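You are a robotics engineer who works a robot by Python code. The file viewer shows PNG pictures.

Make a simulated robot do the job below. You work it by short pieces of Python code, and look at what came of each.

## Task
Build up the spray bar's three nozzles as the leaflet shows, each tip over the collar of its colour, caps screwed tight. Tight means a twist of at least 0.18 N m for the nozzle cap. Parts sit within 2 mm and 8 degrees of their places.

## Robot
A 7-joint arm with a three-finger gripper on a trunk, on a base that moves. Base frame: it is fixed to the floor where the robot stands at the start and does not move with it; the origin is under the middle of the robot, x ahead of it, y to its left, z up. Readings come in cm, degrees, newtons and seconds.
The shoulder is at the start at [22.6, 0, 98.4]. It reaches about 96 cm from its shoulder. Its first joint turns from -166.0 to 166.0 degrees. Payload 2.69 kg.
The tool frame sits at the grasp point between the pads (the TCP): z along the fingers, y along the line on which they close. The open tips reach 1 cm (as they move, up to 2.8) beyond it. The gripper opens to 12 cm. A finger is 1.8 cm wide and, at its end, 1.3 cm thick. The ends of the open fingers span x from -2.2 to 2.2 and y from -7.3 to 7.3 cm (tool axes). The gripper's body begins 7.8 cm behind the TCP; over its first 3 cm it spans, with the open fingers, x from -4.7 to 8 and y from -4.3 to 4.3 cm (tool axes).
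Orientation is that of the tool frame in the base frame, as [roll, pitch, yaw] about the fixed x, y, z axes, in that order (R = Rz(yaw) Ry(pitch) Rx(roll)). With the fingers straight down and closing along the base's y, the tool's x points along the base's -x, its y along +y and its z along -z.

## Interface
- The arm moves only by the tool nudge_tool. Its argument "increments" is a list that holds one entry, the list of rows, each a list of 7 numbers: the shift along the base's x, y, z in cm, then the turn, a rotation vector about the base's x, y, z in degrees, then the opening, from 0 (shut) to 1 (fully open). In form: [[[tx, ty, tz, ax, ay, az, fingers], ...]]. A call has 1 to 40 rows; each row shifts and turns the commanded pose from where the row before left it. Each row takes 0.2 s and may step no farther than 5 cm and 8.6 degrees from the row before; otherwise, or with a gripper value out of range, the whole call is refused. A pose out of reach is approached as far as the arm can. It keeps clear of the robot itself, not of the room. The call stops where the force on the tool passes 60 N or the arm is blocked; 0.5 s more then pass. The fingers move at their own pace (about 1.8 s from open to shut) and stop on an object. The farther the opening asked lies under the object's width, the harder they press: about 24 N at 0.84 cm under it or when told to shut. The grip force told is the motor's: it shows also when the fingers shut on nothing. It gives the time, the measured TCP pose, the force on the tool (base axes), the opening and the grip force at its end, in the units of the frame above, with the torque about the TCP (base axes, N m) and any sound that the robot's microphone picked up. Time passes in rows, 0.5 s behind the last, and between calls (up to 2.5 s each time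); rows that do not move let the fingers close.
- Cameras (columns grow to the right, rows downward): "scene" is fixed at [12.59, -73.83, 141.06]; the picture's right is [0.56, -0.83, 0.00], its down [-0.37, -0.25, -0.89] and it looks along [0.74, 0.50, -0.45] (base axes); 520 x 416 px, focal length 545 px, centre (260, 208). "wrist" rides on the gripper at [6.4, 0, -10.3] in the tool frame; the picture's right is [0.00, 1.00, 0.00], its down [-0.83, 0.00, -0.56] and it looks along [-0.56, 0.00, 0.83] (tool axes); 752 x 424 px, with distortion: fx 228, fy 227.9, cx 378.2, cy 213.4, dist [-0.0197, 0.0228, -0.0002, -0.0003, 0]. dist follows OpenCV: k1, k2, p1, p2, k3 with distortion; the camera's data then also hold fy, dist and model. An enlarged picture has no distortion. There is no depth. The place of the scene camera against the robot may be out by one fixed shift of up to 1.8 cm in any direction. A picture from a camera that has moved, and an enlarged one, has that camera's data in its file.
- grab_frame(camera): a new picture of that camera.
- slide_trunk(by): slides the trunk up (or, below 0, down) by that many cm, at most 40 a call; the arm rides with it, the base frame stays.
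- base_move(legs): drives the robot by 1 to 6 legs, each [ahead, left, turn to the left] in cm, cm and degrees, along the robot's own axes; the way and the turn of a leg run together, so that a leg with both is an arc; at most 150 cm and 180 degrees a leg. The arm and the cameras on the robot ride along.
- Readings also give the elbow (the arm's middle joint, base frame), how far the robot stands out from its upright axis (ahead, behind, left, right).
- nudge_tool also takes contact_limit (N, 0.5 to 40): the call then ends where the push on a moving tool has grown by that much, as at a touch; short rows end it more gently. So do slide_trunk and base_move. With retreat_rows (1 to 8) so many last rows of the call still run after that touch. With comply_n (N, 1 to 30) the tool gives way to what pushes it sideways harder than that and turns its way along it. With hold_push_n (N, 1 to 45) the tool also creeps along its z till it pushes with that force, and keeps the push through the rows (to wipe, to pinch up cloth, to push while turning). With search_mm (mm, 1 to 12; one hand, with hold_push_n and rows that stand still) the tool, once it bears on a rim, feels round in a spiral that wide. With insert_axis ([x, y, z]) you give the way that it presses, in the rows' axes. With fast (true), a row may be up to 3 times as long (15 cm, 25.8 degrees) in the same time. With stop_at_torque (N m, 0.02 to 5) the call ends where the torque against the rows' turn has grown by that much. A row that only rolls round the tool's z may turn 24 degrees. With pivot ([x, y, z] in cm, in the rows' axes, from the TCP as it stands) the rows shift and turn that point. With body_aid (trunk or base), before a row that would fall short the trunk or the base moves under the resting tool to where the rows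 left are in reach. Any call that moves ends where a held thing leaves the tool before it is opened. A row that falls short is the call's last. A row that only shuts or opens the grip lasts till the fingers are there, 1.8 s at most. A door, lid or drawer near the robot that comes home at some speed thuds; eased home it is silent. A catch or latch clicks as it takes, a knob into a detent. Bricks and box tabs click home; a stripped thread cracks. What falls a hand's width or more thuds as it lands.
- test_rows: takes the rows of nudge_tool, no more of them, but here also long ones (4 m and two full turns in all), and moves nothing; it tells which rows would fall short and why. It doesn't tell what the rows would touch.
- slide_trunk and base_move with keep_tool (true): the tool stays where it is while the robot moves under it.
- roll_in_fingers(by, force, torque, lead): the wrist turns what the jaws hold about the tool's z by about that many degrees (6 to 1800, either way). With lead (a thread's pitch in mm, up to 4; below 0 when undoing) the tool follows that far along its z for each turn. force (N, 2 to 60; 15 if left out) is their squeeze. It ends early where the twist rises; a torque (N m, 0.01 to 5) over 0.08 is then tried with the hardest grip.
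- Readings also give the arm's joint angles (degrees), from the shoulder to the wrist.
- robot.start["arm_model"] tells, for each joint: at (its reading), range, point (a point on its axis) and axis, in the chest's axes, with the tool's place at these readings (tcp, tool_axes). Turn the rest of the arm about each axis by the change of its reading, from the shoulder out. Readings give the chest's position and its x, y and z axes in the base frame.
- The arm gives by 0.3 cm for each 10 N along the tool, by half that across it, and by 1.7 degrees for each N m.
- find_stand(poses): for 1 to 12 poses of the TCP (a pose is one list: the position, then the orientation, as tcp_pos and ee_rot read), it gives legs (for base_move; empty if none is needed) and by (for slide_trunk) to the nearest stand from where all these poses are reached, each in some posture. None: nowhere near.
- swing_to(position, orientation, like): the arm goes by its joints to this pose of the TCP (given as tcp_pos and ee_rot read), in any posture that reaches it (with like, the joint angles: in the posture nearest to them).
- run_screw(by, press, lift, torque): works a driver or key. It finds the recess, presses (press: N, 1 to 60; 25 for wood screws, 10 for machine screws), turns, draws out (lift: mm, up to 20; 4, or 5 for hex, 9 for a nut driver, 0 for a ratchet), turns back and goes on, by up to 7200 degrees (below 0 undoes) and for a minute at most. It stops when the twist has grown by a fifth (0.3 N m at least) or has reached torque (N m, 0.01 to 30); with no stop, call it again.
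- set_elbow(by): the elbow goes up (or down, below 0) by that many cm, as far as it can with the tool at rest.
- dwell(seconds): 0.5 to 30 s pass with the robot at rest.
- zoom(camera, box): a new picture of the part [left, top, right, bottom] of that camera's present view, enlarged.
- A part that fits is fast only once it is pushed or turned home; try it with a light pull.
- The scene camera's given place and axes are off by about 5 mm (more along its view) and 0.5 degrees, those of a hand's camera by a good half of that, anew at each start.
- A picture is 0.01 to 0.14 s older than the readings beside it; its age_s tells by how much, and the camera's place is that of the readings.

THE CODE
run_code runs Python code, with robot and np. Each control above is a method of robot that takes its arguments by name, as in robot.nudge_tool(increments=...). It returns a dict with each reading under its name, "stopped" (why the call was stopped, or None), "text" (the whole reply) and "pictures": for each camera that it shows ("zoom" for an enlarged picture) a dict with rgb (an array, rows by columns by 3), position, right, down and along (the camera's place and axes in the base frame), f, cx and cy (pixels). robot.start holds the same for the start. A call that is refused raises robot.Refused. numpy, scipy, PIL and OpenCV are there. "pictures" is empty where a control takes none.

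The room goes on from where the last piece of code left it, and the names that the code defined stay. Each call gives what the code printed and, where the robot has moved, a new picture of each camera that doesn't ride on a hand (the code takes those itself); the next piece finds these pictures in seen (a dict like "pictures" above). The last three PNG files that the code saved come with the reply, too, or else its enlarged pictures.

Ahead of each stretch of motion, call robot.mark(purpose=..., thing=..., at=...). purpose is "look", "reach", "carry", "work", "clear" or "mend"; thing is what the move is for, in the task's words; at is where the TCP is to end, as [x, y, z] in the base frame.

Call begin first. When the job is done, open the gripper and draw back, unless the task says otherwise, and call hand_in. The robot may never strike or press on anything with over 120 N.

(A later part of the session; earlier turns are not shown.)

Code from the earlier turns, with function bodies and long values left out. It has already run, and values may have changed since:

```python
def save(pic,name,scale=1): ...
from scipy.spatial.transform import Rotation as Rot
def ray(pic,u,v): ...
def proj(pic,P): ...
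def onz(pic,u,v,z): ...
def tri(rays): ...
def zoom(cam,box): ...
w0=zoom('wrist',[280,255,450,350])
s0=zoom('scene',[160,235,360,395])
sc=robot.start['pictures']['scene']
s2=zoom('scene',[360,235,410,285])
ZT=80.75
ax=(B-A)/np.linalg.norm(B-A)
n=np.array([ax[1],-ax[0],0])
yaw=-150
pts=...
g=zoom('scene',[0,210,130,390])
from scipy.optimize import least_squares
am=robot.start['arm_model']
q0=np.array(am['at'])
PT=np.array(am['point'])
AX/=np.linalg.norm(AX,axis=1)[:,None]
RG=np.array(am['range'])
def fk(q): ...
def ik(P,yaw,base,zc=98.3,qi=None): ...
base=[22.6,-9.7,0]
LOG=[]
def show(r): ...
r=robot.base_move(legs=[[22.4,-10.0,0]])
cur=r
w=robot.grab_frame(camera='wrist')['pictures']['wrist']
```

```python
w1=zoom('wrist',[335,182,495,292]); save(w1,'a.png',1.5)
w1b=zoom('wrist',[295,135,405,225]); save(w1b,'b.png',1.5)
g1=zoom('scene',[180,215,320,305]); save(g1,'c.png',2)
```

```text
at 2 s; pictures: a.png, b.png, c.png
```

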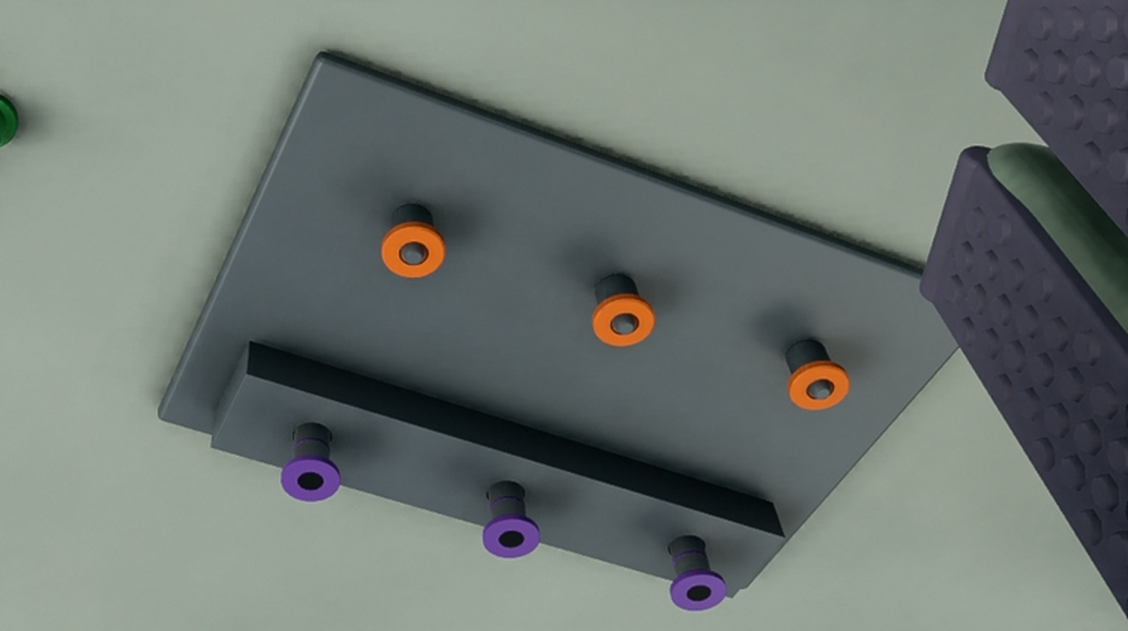

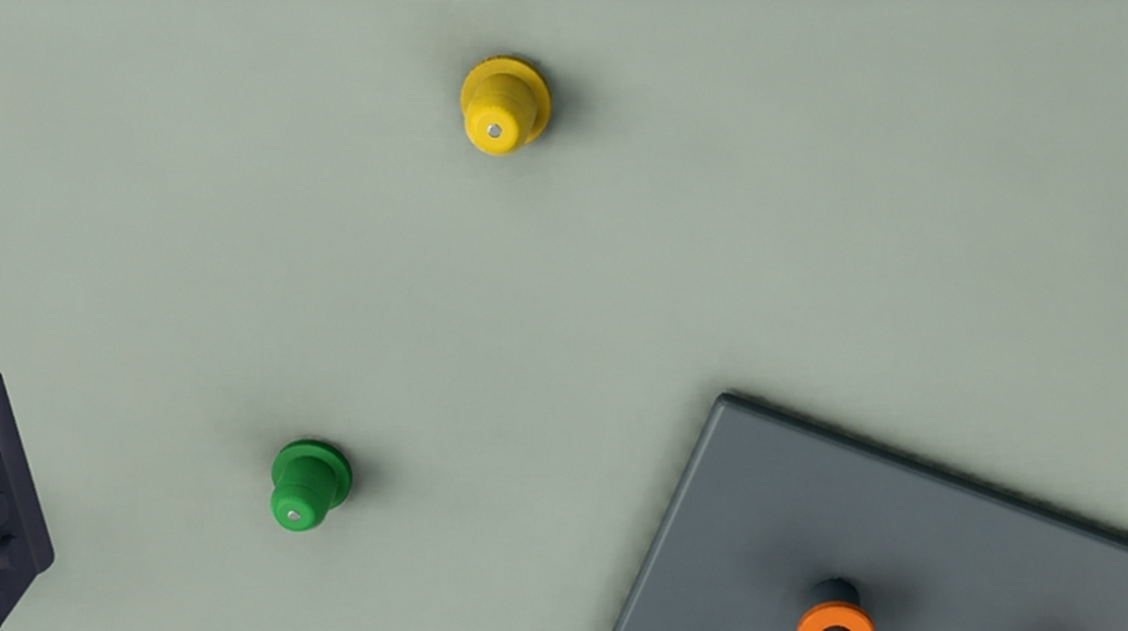

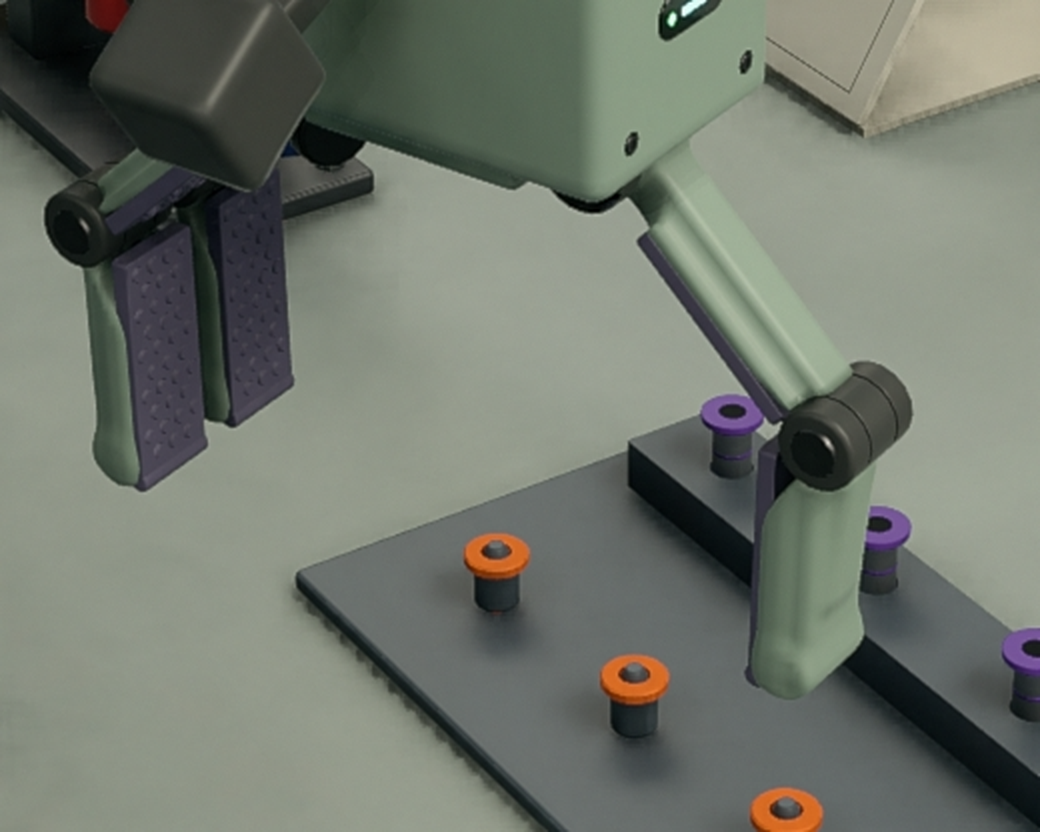

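```python
YAW=-142.
def Rof(e): return Rot.from_euler('xyz',e,degrees=True)
Rdown=lambda yaw=YAW: Rof([180,0,yaw])
OPEN=[12.0]
def path_rows(way,rot=np.zeros(3),op=None,vmax=3.5,nmin=2,smooth=0,opfrac=(0,1)):
    """way: list of offsets from the start; eased rows along a corner-rounded polyline"""
    W=np.vstack([np.zeros(3)]+[np.array(p,float) for p in way])
    if smooth>0 and len(W)>2:
        out=[W[0]]
        for i in range(1,len(W)-1):
            a,b,c=W[i-1],W[i],W[i+1]
            ra=min(smooth,np.linalg.norm(b-a)*0.5); rc=min(smooth,np.linalg.norm(c-b)*0.5)
            p0=b+(a-b)/np.linalg.norm(a-b)*ra; p2=b+(c-b)/np.linalg.norm(c-b)*rc
            for t in np.linspace(0,1,12): out.append((1-t)**2*p0+2*t*(1-t)*b+t*t*p2)
        out.append(W[-1]); W=np.array(out)
    s=np.r_[0,np.cumsum(np.linalg.norm(np.diff(W,axis=0),axis=1))]; L=s[-1]
    N=int(max(nmin,np.ceil(1.5*L/vmax),np.ceil(1.5*np.linalg.norm(rot)/7.5)))
    t=np.linspace(0,1,N+1); e=3*t*t-2*t**3
    P=np.stack([np.interp(e*L,s,W[:,k]) for k in range(3)],1) if L>0 else np.zeros((N+1,3))
    o0=OPEN[0]; o1=o0 if op is None else op
    rows=[]
    for i in range(N):
        a=np.clip((t[i+1]-opfrac[0])/(opfrac[1]-opfrac[0]),0,1)
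        rows.append(list(P[i+1]-P[i])+list(np.array(rot)*(e[i+1]-e[i]))+[(o0+(o1-o0)*a)/12])
    OPEN[0]=o1
    return [[float(x) for x in r] for r in rows]
def run(rows,**kw):
    global cur
    r=robot.nudge_tool(increments=[rows],**kw); cur=r; LOG.append(r); show(r)
    ex=[l for l in r['text'].split('\n') if l.split(':')[0] not in ('time','tcp_pos','ee_rot','force','torque','opening','grasp_force','joint angles','elbow','trunk travel left (down, up)','robot x, y, heading','stands out','chest position','chest axes')]
    if ex: print(ex)
    return r
def rot_to(R): return (R*Rof(cur['ee_rot']).inv()).as_rotvec(degrees=True)
def fkcur(r=None):
    r=r or cur
    a,R,_=fk(np.array(r['joint angles'])); C=np.array(r['chest axes']).T
    return np.array(r['chest position'])+C@a, Rot.from_matrix(C@R).as_euler('xyz',degrees=True)
T=np.array([88.5,-26.5,90.0])
robot.mark(purpose='reach',thing='strainer',at=[88.5,-26.5,87.1])
P0=np.array(cur['tcp_pos'])
rows=path_rows([T+[-3,-1,3]-P0,T-P0],rot_to(Rdown()),op=3.0,smooth=4,opfrac=(0,0.8))
print(robot.test_rows(increments=[rows])['text'])
r=run(rows); print(r['joint angles'],fkcur())
w2f=robot.grab_frame(camera='wrist')['pictures']['wrist']; save(w2f,'a.png',1.5)
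```

```text
every row is in reach
{'time': 5.4, 'tcp_pos': [88.37, -26.45, 90.17], 'ee_rot': [-179.9, -0.1, -142.0], 'force': [-0.4, 1.0, -0.6], 'torque': [-0.03, 0.02, -0.01], 'opening': 3.0, 'grasp_force': 0.1, 'stopped': None}
["joints allow a turn about the tool's z of: [280.0, -60.0]"]
[-34.0, 101.7, 75.9, 106.0, -105.4, -99.6, -112.8] (array([ 88.41119887, -26.32705152,  90.08071205]), array([-179.67221131,   -0.19552087, -141.94573844]))
at 5 s; pictures: scene, a.png
```

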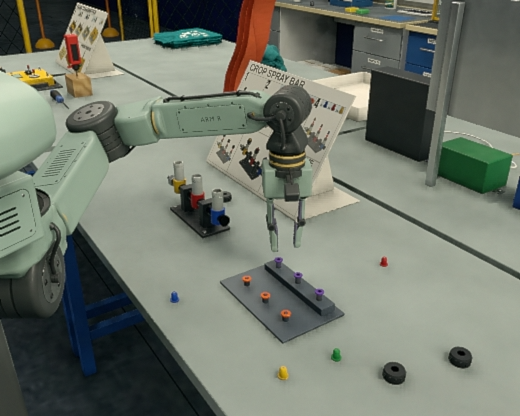

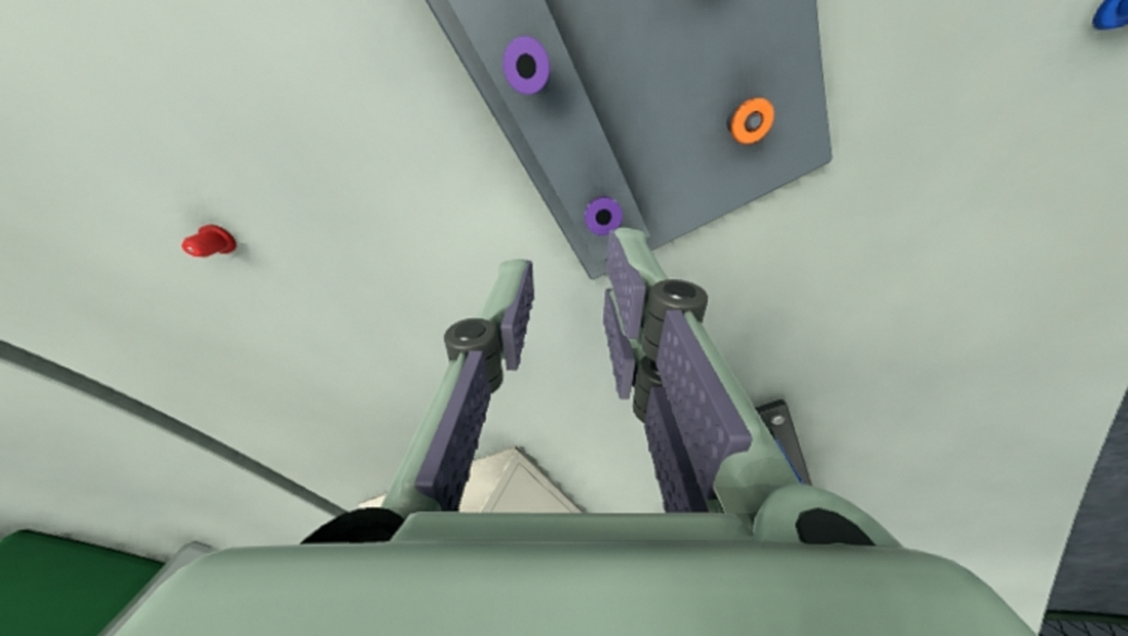

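```python
w2=zoom('wrist',[325,110,450,230]); save(w2,'a.png',1.5); print(w2['f'],w2['rgb'].shape)
w2b=zoom('wrist',[320,10,570,190]); save(w2b,'b.png',1.5)
g2=zoom('scene',[245,215,330,283]); save(g2,'c.png',2)
r2=cur
```

```text
796.1 (421, 752, 3)
at 5 s; pictures: a.png, b.png, c.png
```

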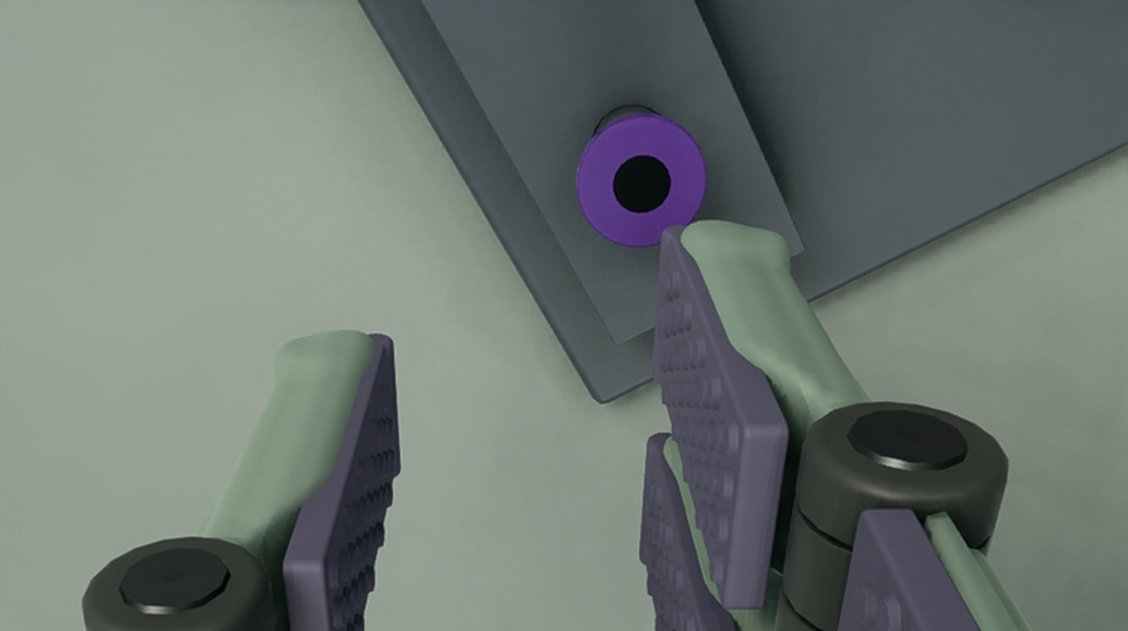

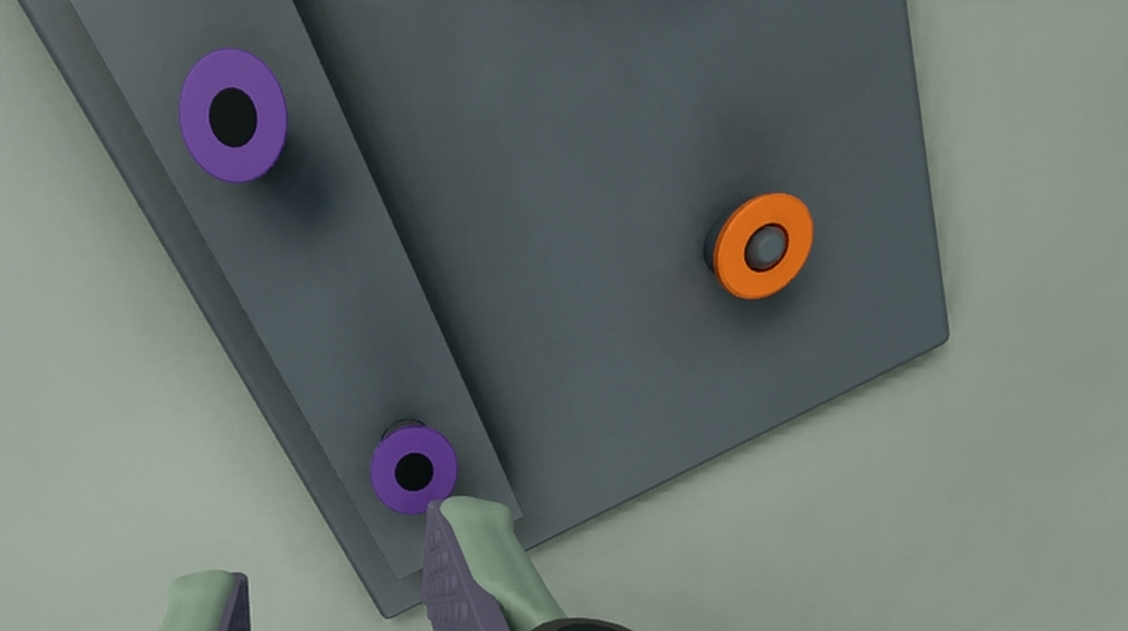

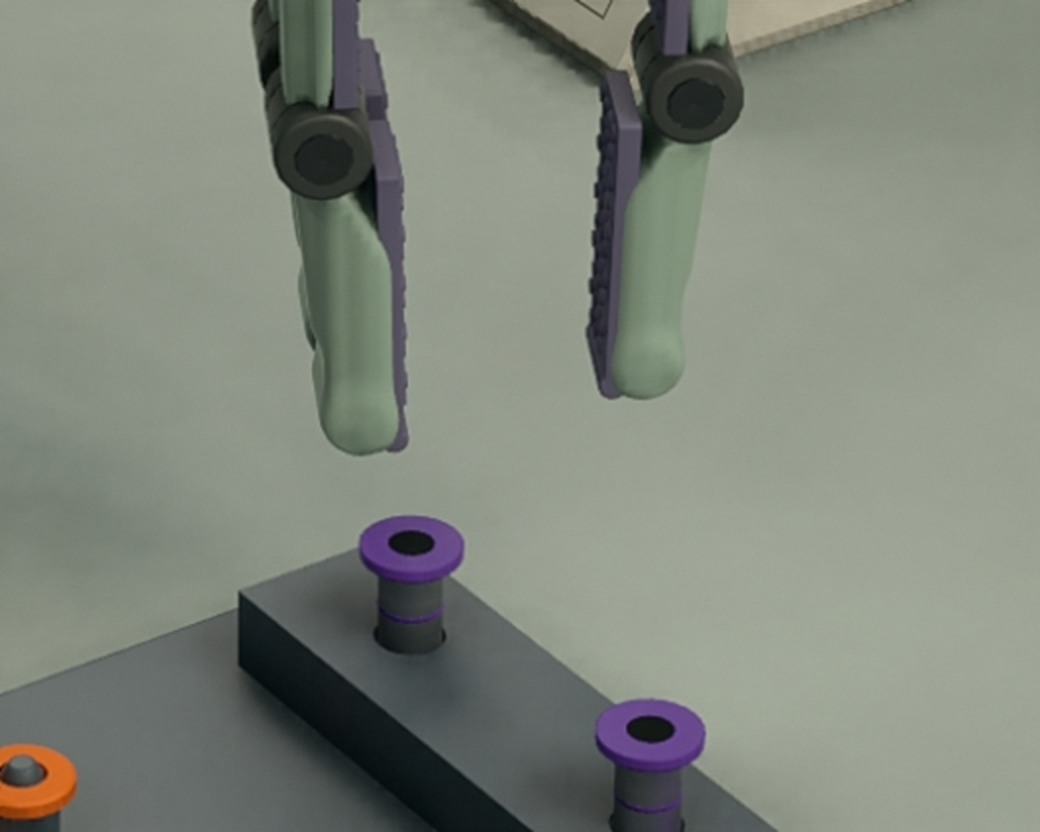

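```python
CW_P=np.array([6.4,0,-10.3])
def camR(pic):
    M=np.array([pic['right'],pic['down'],pic['along']]).T
    u,_,vt=np.linalg.svd(M); return u@vt
def pose_of(r): return np.array(r['tcp_pos'],float),Rof(r['ee_rot']).as_matrix()
# nominal mount from the pictures' own data
for pic,r in [(w0,robot.start),(w2,r2)]:
    p,R=pose_of(r); print(R.T@(pic['position']-p), (R.T@camR(pic)).round(4))
OBS=[]  # (pic, poseid or 'S', name, u, v)
def add(pic,pid,scale,d):
    for k,(u,v) in d.items(): OBS.append((pic,pid,k,(u+0.5)/scale-0.5,(v+0.5)/scale-0.5))
add(w0,0,1.5,{'yel':(103,159),'blu':(1045,275),'pegA':(371,409),'pegB':(560,452),'pegC':(739,493),'blkA':(249,478),'blkC':(228,524)})
add(w1,1,1.5,{'pegA':(413,255),'pegB':(625,325),'pegC':(821,390),'st3':(310,481),'st2':(511,539),'st1':(699,593),'blkA':(247,374),'blkC':(211,446),'blkB':(784,536)})
add(w1b,1,1.5,{'yel':(494,130),'grn':(293,515)})
add(w2,2,1.5,{'st1':(641.5,184),'blkB':(804,250)})
add(w2b,2,1.5,{'st2':(233,117),'pegC':(769,245)})
add(s0,'S',2,{'yel':(640,690),'blu':(73,299),'grn':(919,595),'pegA':(655,401),'pegB':(548,307),'pegC':(451,221),'blkA':(840,390),'blkC':(910,359),'blkB':(544,149),'st3':(829,293)})
add(g2,'S',2,{'st1':(411.5,542.5),'st2':(650.5,729)})
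w2r=zoom('wrist',[110,135,170,185]); save(w2r,'a.png',1)
def corr(pic,pid,X):
    R=camR(pic); p=np.array(pic['position'],float)
    if pid=='S':
        R2=Rot.from_rotvec(np.radians(X['S'][3:])).as_matrix()@R; p2=p+X['S'][:3]
    else:
        p2=p+R@X['W'][:3]; R2=R@Rot.from_rotvec(np.radians(X['W'][3:])).as_matrix()
        if pid in X:
            dR=Rot.from_rotvec(np.radians(X[pid][3:])).as_matrix()
            tcp=p+R@TCP_IN_CAM
            p2=tcp+dR@(p2-tcp)+X[pid][:3]; R2=dR@R2
    q=dict(pic); q.update(position=p2,right=R2[:,0],down=R2[:,1],along=R2[:,2]); return q
p,R=pose_of(r2); TCP_IN_CAM=camR(w2).T@(p-w2['position']); R_TC=R.T@camR(w2); print(TCP_IN_CAM)
def bundle(verbose=True,extra=None):
    names=sorted({o[2] for o in OBS}); pids=sorted({o[1] for o in OBS if o[1]!='S'})
    keys=['S','W']+pids
    L0=np.array([tri([ray(o[0],o[3],o[4]) for o in OBS if o[2]==k])[0] for k in names])
    def unpack(x): return {k:x[6*i:6*i+6] for i,k in enumerate(keys)}, dict(zip(names,x[6*len(keys):].reshape(-1,3)))
    def f(x):
        X,L=unpack(x); res=[]; cache={}
        for pic,pid,k,u,v in OBS:
            if id(pic) not in cache: cache[id(pic)]=corr(pic,pid,X)
            res+=list((proj(cache[id(pic)],L[k])-[u,v])/0.6)
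        res+=list(X['S']/[1.2,1.2,1.2,.5,.5,.5])+list(X['W']/[.3,.3,.3,.3,.3,.3])
        for k in pids: res+=list(X[k]/[.06,.06,.06,.08,.08,.08])
        if extra: res+=list(extra(X,L))
        return np.array(res)
    s=least_squares(f,np.r_[np.zeros(6*len(keys)),L0.ravel()])
    X,L=unpack(s.x); sd=np.sqrt(np.diag(np.linalg.inv(s.jac.T@s.jac))); SX,SL=unpack(sd)
    if verbose:
        print('cost',2*s.cost,len(s.fun)-len(s.x))
        for k in keys: print(k,X[k].round(3),SX[k].round(2))
        for k in names: print(k,L[k].round(2),SL[k].round(2))
        rr=s.fun[:2*len(OBS)].reshape(-1,2)
        print([(o[1],o[2],e.round(1).tolist()) for o,e in zip(OBS,rr) if np.abs(e).max()>2])
    return X,L
X,L=bundle()
```

```text
[  6.38026954  -0.13097472 -10.25024421] [[ 0.0012 -0.8314 -0.5557]
 [ 1.      0.0022 -0.0011]
 [ 0.0021 -0.5557  0.8314]]
[  6.24535432  -0.24094854 -10.15871022] [[ 0.0057 -0.8319 -0.5549]
 [ 1.      0.0062  0.001 ]
 [ 0.0026 -0.5549  0.8319]]
[ 0.23139022 -0.4407176  11.91696801]
cost 14.758191396484774 32
S [ 0.74   0.941 -0.665 -0.165  0.058  0.357] [0.37 0.42 0.52 0.25 0.23 0.19]
W [-0.352 -0.042 -0.078  0.055 -0.038 -0.065] [0.21 0.22 0.26 0.13 0.2  0.19]
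0 [ 0.01   0.011  0.022 -0.017 -0.047  0.023] [0.06 0.05 0.06 0.07 0.07 0.07]
1 [-0.03  -0.017 -0.039  0.012  0.04   0.003] [0.05 0.05 0.05 0.07 0.07 0.07]
2 [ 0.018  0.004  0.019 -0.003  0.012 -0.021] [0.06 0.06 0.06 0.08 0.08 0.08]
blkA [ 79.56 -39.79  83.92] [0.2  0.22 0.32]
blkB [ 85.91 -23.97  83.92] [0.18 0.19 0.32]
blkC [ 82.29 -40.89  83.92] [0.21 0.23 0.32]
blu [ 69.37 -16.01  83.75] [0.22 0.18 0.33]
grn [ 72.61 -46.25  83.71] [0.21 0.24 0.32]
pegA [ 75.28 -35.44  84.23] [0.19 0.21 0.32]
pegB [ 77.51 -29.84  84.24] [0.18 0.2  0.32]
pegC [ 79.77 -24.26  84.22] [0.17 0.18 0.31]
st1 [ 86.33 -26.86  85.67] [0.19 0.19 0.32]
st2 [ 84.07 -32.47  85.67] [0.19 0.2  0.31]
st3 [ 81.81 -38.05  85.68] [0.21 0.22 0.33]
yel [ 64.79 -41.59  83.65] [0.19 0.22 0.31]
[]
at 5 s; pictures: a.png
```

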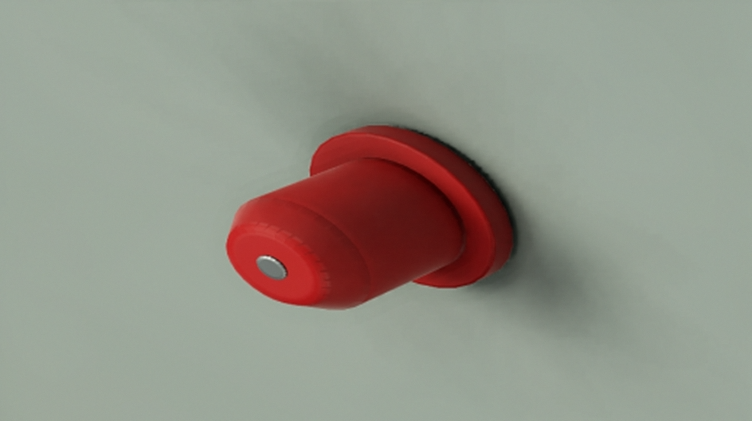

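```python
a=zoom('wrist',[345,165,365,205]); save(a,'a.png',1.5); print(a['f'])
fz=zoom('wrist',[335,148,435,228]); save(fz,'b.png',2)
fs=zoom('scene',[262,232,314,274]); save(fs,'c.png',2)
```

```text
2392.4
at 5 s; pictures: a.png, b.png, c.png
```

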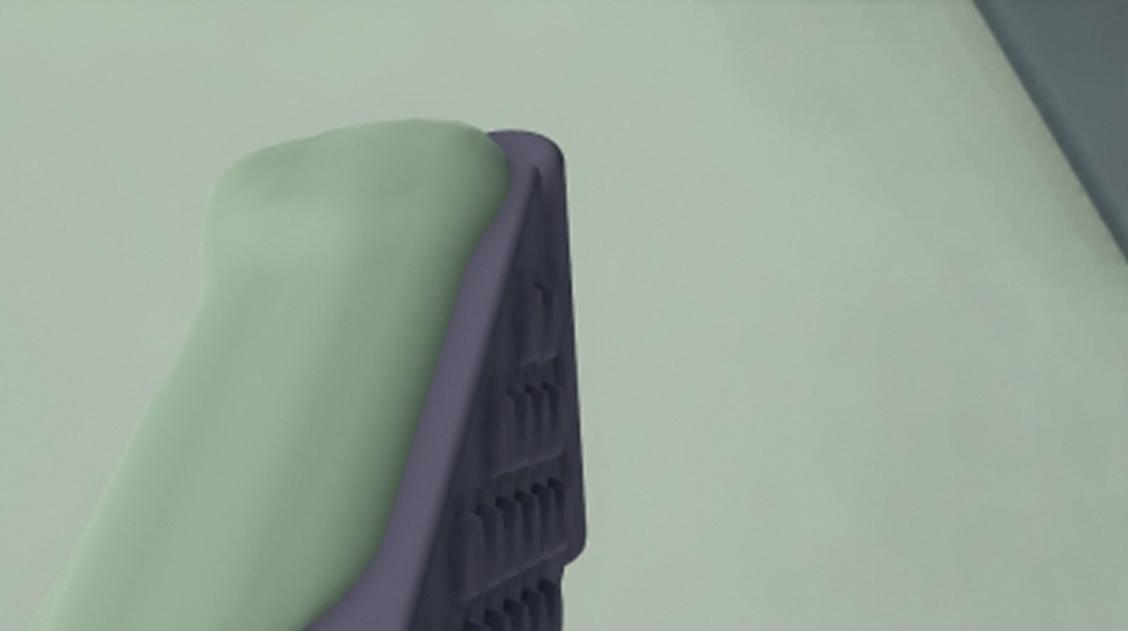

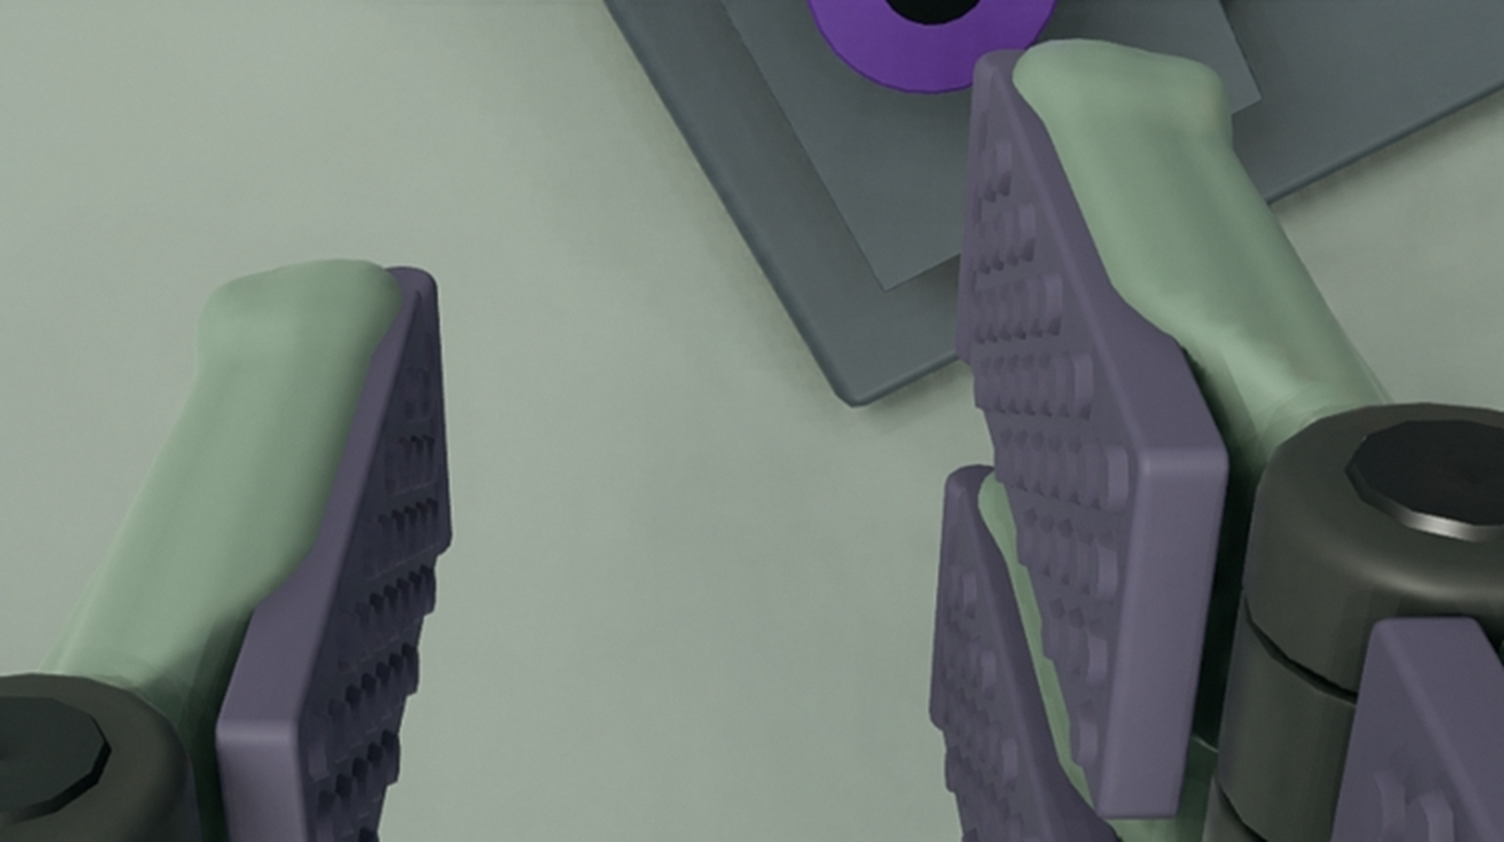

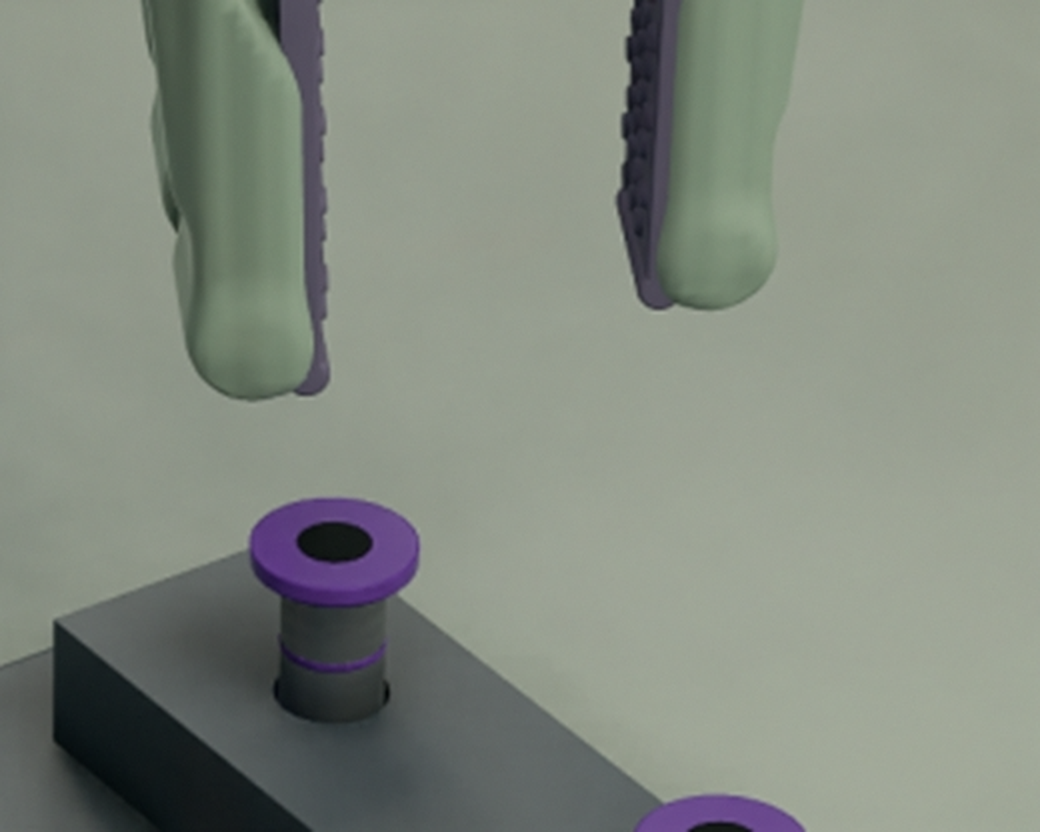

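```python
add(w2r,2,1,{'red':(271,266.5)}); add(s2,'S',1,{'red':(256,186)})
add(fz,2,2,{'f_sn':(412,292),'f_sf':(429,532),'f_dn':(1001,77),'f_dn2':(981,345),'f_df':(969,489),'f_df2':(951,710)})
add(fs,'S',2,{'f_dn':(309,375),'f_sn':(657,290),'f_sf':(635,203)})
# mean tool pose at view 2 from the picture's own pose
def tool_from_pic(pic):
    R=camR(pic)@R_NOM.T; return np.array(pic['position'])-R@P_NOM,R
R_NOM=np.array([[0,-0.8315,-0.5555],[1,0,0],[0,-0.5555,0.8315]]); u,_,vt=np.linalg.svd(R_NOM); R_NOM=u@vt
P_NOM=np.array([6.35,-0.15,-10.22])
def fitfingers(pic,uv,op,scale):
    # camera-only fit: tip-frame origin in the nominal tool frame
    M={'f_sn':(0.75,-1),'f_sf':(-0.75,-1),'f_dn':(2.05,1),'f_dn2':(0.55,1),'f_df':(-0.55,1),'f_df2':(-2.05,1)}
    p,R=tool_from_pic(pic)
    def f(x):
        Rr=Rot.from_rotvec(np.radians(x[3:6])).as_matrix()
        return np.r_[np.concatenate([proj(pic,p+R@(x[:3]+Rr@np.array([M[k][0],M[k][1]*(op/2+0.15),-0.15])))-(np.array(uv[k])+.5)/scale+.5 for k in uv]),x[3:6]/0.3]
    s=least_squares(f,[0,0,2.8,0,0,0]); return s.x,s.fun
uv={'f_sn':(412,292),'f_sf':(429,532),'f_dn':(1001,77),'f_dn2':(981,345),'f_df':(969,489),'f_df2':(951,710)}
print(fitfingers(fz,uv,3.0,2))
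OBS[:]=[o for o in OBS if o[2] not in ('f_dn2','f_df','f_df2')]
X,L=bundle()
p,R=tool_from_pic(fz); print(p)
for k in ['f_sn','f_sf','f_dn','st1']: print(k,R.T@(L[k]-p))
```

```text
(array([-0.19260306, -0.05241714,  2.61665832, -0.12162468, -0.40293826,
        0.1935116 ]), array([-0.34189679,  3.43715744, -1.65062144, -2.85153927,  0.56718094,
        1.98222739,  0.5823204 , -5.98368773, -0.0175269 ,  5.32300559,
        0.82275253, -2.18077224, -0.40541559, -1.34312752,  0.64503866]))
cost 26.615426613896737 36
S [ 0.899  1.012 -1.057 -0.142 -0.054  0.409] [0.35 0.41 0.48 0.25 0.18 0.18]
W [-0.337 -0.03  -0.1    0.128 -0.062 -0.065] [0.21 0.22 0.26 0.12 0.18 0.18]
0 [ 0.004  0.015  0.024 -0.035 -0.059  0.042] [0.06 0.05 0.05 0.07 0.07 0.07]
1 [-0.022 -0.021 -0.049  0.02   0.053  0.026] [0.05 0.05 0.05 0.07 0.07 0.07]
2 [ 0.016  0.004  0.028  0.002  0.019 -0.065] [0.06 0.06 0.06 0.08 0.08 0.07]
blkA [ 79.52 -39.78  83.91] [0.2  0.22 0.32]
blkB [ 85.89 -23.95  83.87] [0.18 0.19 0.31]
blkC [ 82.23 -40.88  83.92] [0.21 0.23 0.32]
blu [ 69.51 -15.95  83.6 ] [0.21 0.18 0.32]
f_dn [ 86.25 -26.61  87.38] [0.18 0.19 0.31]
f_sf [ 90.62 -27.45  87.41] [0.2  0.2  0.31]
f_sn [ 89.35 -28.46  87.42] [0.19 0.2  0.31]
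grn [ 72.56 -46.23  83.73] [0.21 0.24 0.32]
pegA [ 75.26 -35.43  84.2 ] [0.19 0.21 0.31]
pegB [ 77.49 -29.83  84.2 ] [0.18 0.2  0.31]
pegC [ 79.74 -24.24  84.2 ] [0.17 0.18 0.31]
red [101.05 -41.77  83.81] [0.25 0.25 0.32]
st1 [ 86.32 -26.85  85.61] [0.18 0.19 0.31]
st2 [ 84.04 -32.47  85.64] [0.19 0.2  0.31]
st3 [ 81.76 -38.04  85.67] [0.21 0.22 0.32]
yel [ 64.77 -41.59  83.64] [0.19 0.22 0.31]
[]
[ 88.49622345 -26.45432909  90.10403417]
f_sn [ 0.56648358 -2.09672193  2.69786844]
f_sf [-1.05772207 -2.08984655  2.69642142]
f_dn [1.85320441 1.28897497 2.72118461]
st1 [1.93671829 1.05834206 4.49143137]
at 5 s; pictures: none, as the robot has not moved
```

```python
a=zoom('scene',[203,183,233,207]); save(a,'a.png',2); nB=a
b=zoom('scene',[232,270,262,294]); save(b,'b.png',2)
c=zoom('wrist',[480,60,525,100]); save(c,'c.png',1.5)
```

```text
at 5 s; pictures: a.png, b.png, c.png
```

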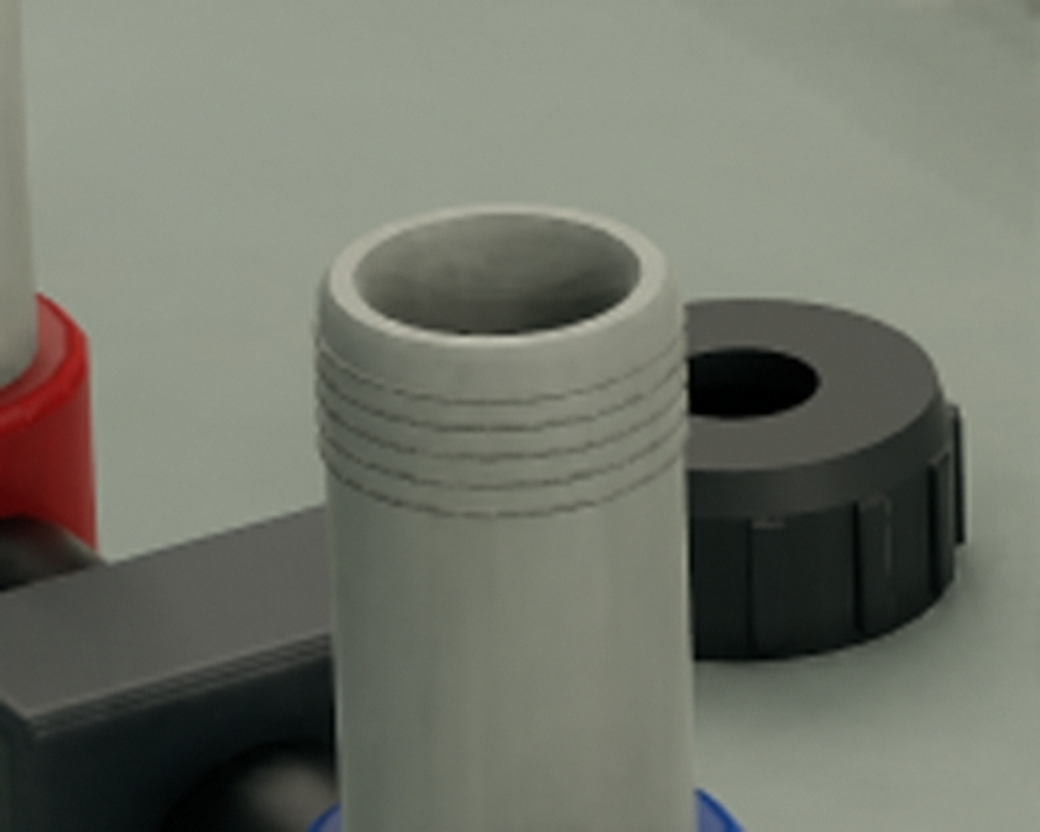

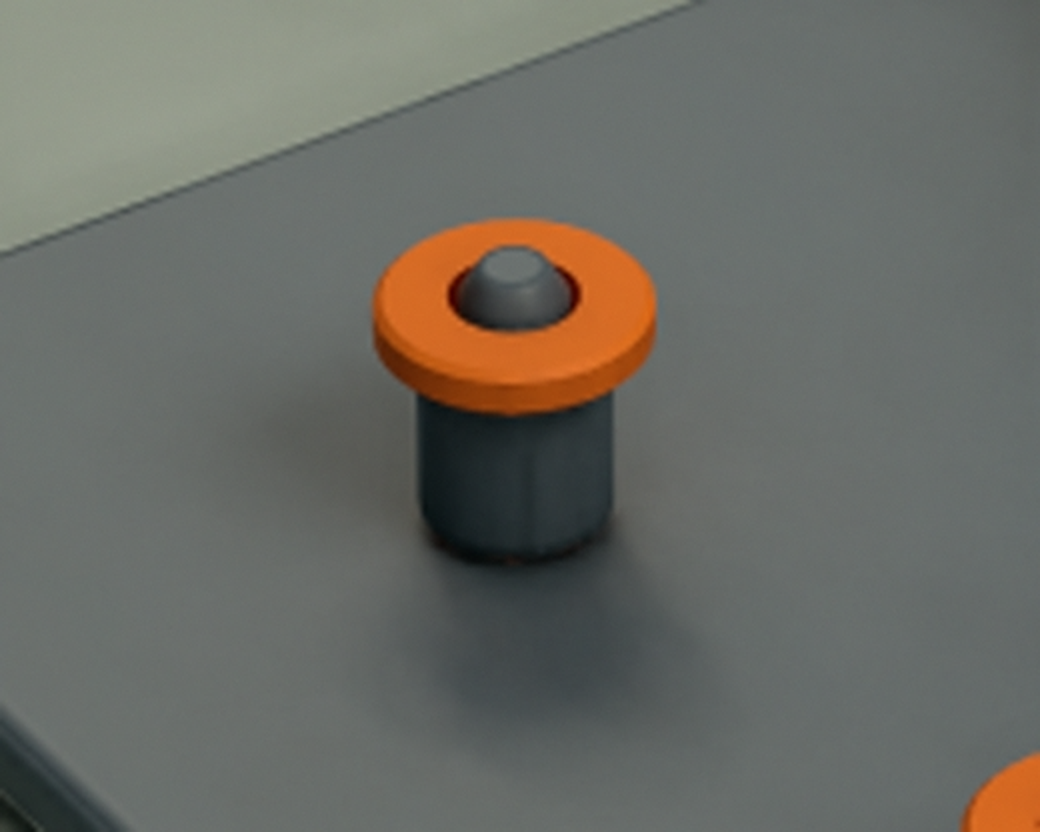

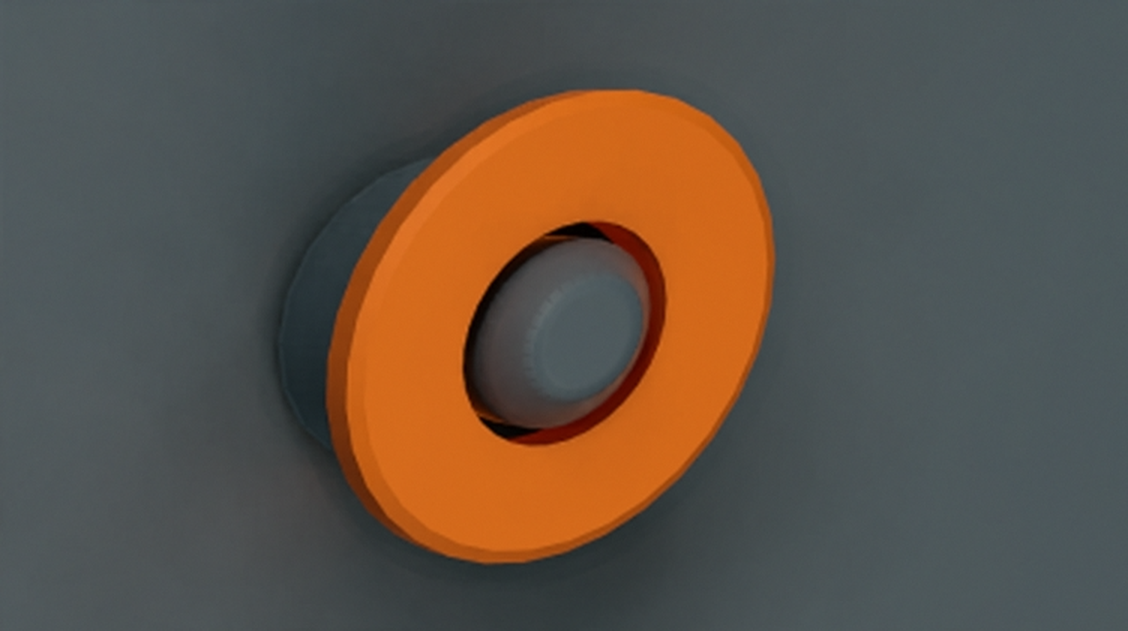

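```python
from scipy.ndimage import map_coordinates, gaussian_filter
from PIL import ImageDraw
# finger frame F: origin midway between the fingertips' ends (opening 3), axes of the tool
p,R=tool_from_pic(fz); c=corr(fz,2,X)
sn,sf,dn=[R.T@(L[k]-p) for k in ('f_sn','f_sf','f_dn')]
F0=np.array([(sn[0]+sf[0])/2,((sn[1]+sf[1])/2+dn[1])/2,(sn[2]+sf[2]+dn[2])/3+0.15])
CAM_F=R.T@(c['position']-p)-F0; CAM_RF=R.T@camR(c); print(F0,CAM_F)
XS=X['S'].copy()
def inF(pic):
    q=dict(pic); q.update(position=CAM_F,right=CAM_RF[:,0],down=CAM_RF[:,1],along=CAM_RF[:,2]); return q
def F_world(pic):
    p,R=tool_from_pic(pic); return p+R@F0,R
def wW(pic):
    o,R=F_world(pic); M=R@CAM_RF; q=dict(pic); q.update(position=o+R@CAM_F,right=M[:,0],down=M[:,1],along=M[:,2]); return q
def sW(pic): return corr(pic,'S',{'S':XS})
Fw,Rw=F_world(fz); print('F',Fw,'st1',L['st1'])
tgt=L['st1']+[0,0,-0.30]
d=tgt-Fw; print(d)
robot.mark(purpose='reach',thing='strainer',at=list(np.array(cur['tcp_pos'])+d))
rows=path_rows([[d[0],d[1],-0.6],d],op=2.6,vmax=1.2,smooth=0.7)
r=run(rows)
fz3=zoom('wrist',[335,148,435,228]); save(fz3,'b.png',1.5)
fs3=zoom('scene',[252,238,304,280]); save(fs3,'c.png',2)
print('F',F_world(fz3)[0],'tgt',tgt, 'fk',fkcur())
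```

```text
[-0.24561925 -0.40215463  2.85515816] [  6.65949749  -0.08683556 -13.17067773]
F [ 88.94049212 -26.63144639  87.25004747] st1 [ 86.32401412 -26.84712827  85.61280529]
[-2.616478   -0.21568188 -1.93724218]
{'time': 7.2, 'tcp_pos': [85.73, -26.61, 88.16], 'ee_rot': [-180.0, 0.0, -142.0], 'force': [-0.3, -0.6, -0.2], 'torque': [0.02, 0.04, -0.01], 'opening': 2.55, 'grasp_force': 0.2, 'stopped': None}
["joints allow a turn about the tool's z of: [290.0, -60.0]"]
F [ 86.12655133 -26.85961044  85.34124705] tgt [ 86.32401412 -26.84712827  85.31280529] fk (array([ 85.73059759, -26.60723061,  88.11541619]), array([-1.79723331e+02, -7.10837903e-02, -1.41936997e+02]))
at 7 s; pictures: scene, b.png, c.png
```

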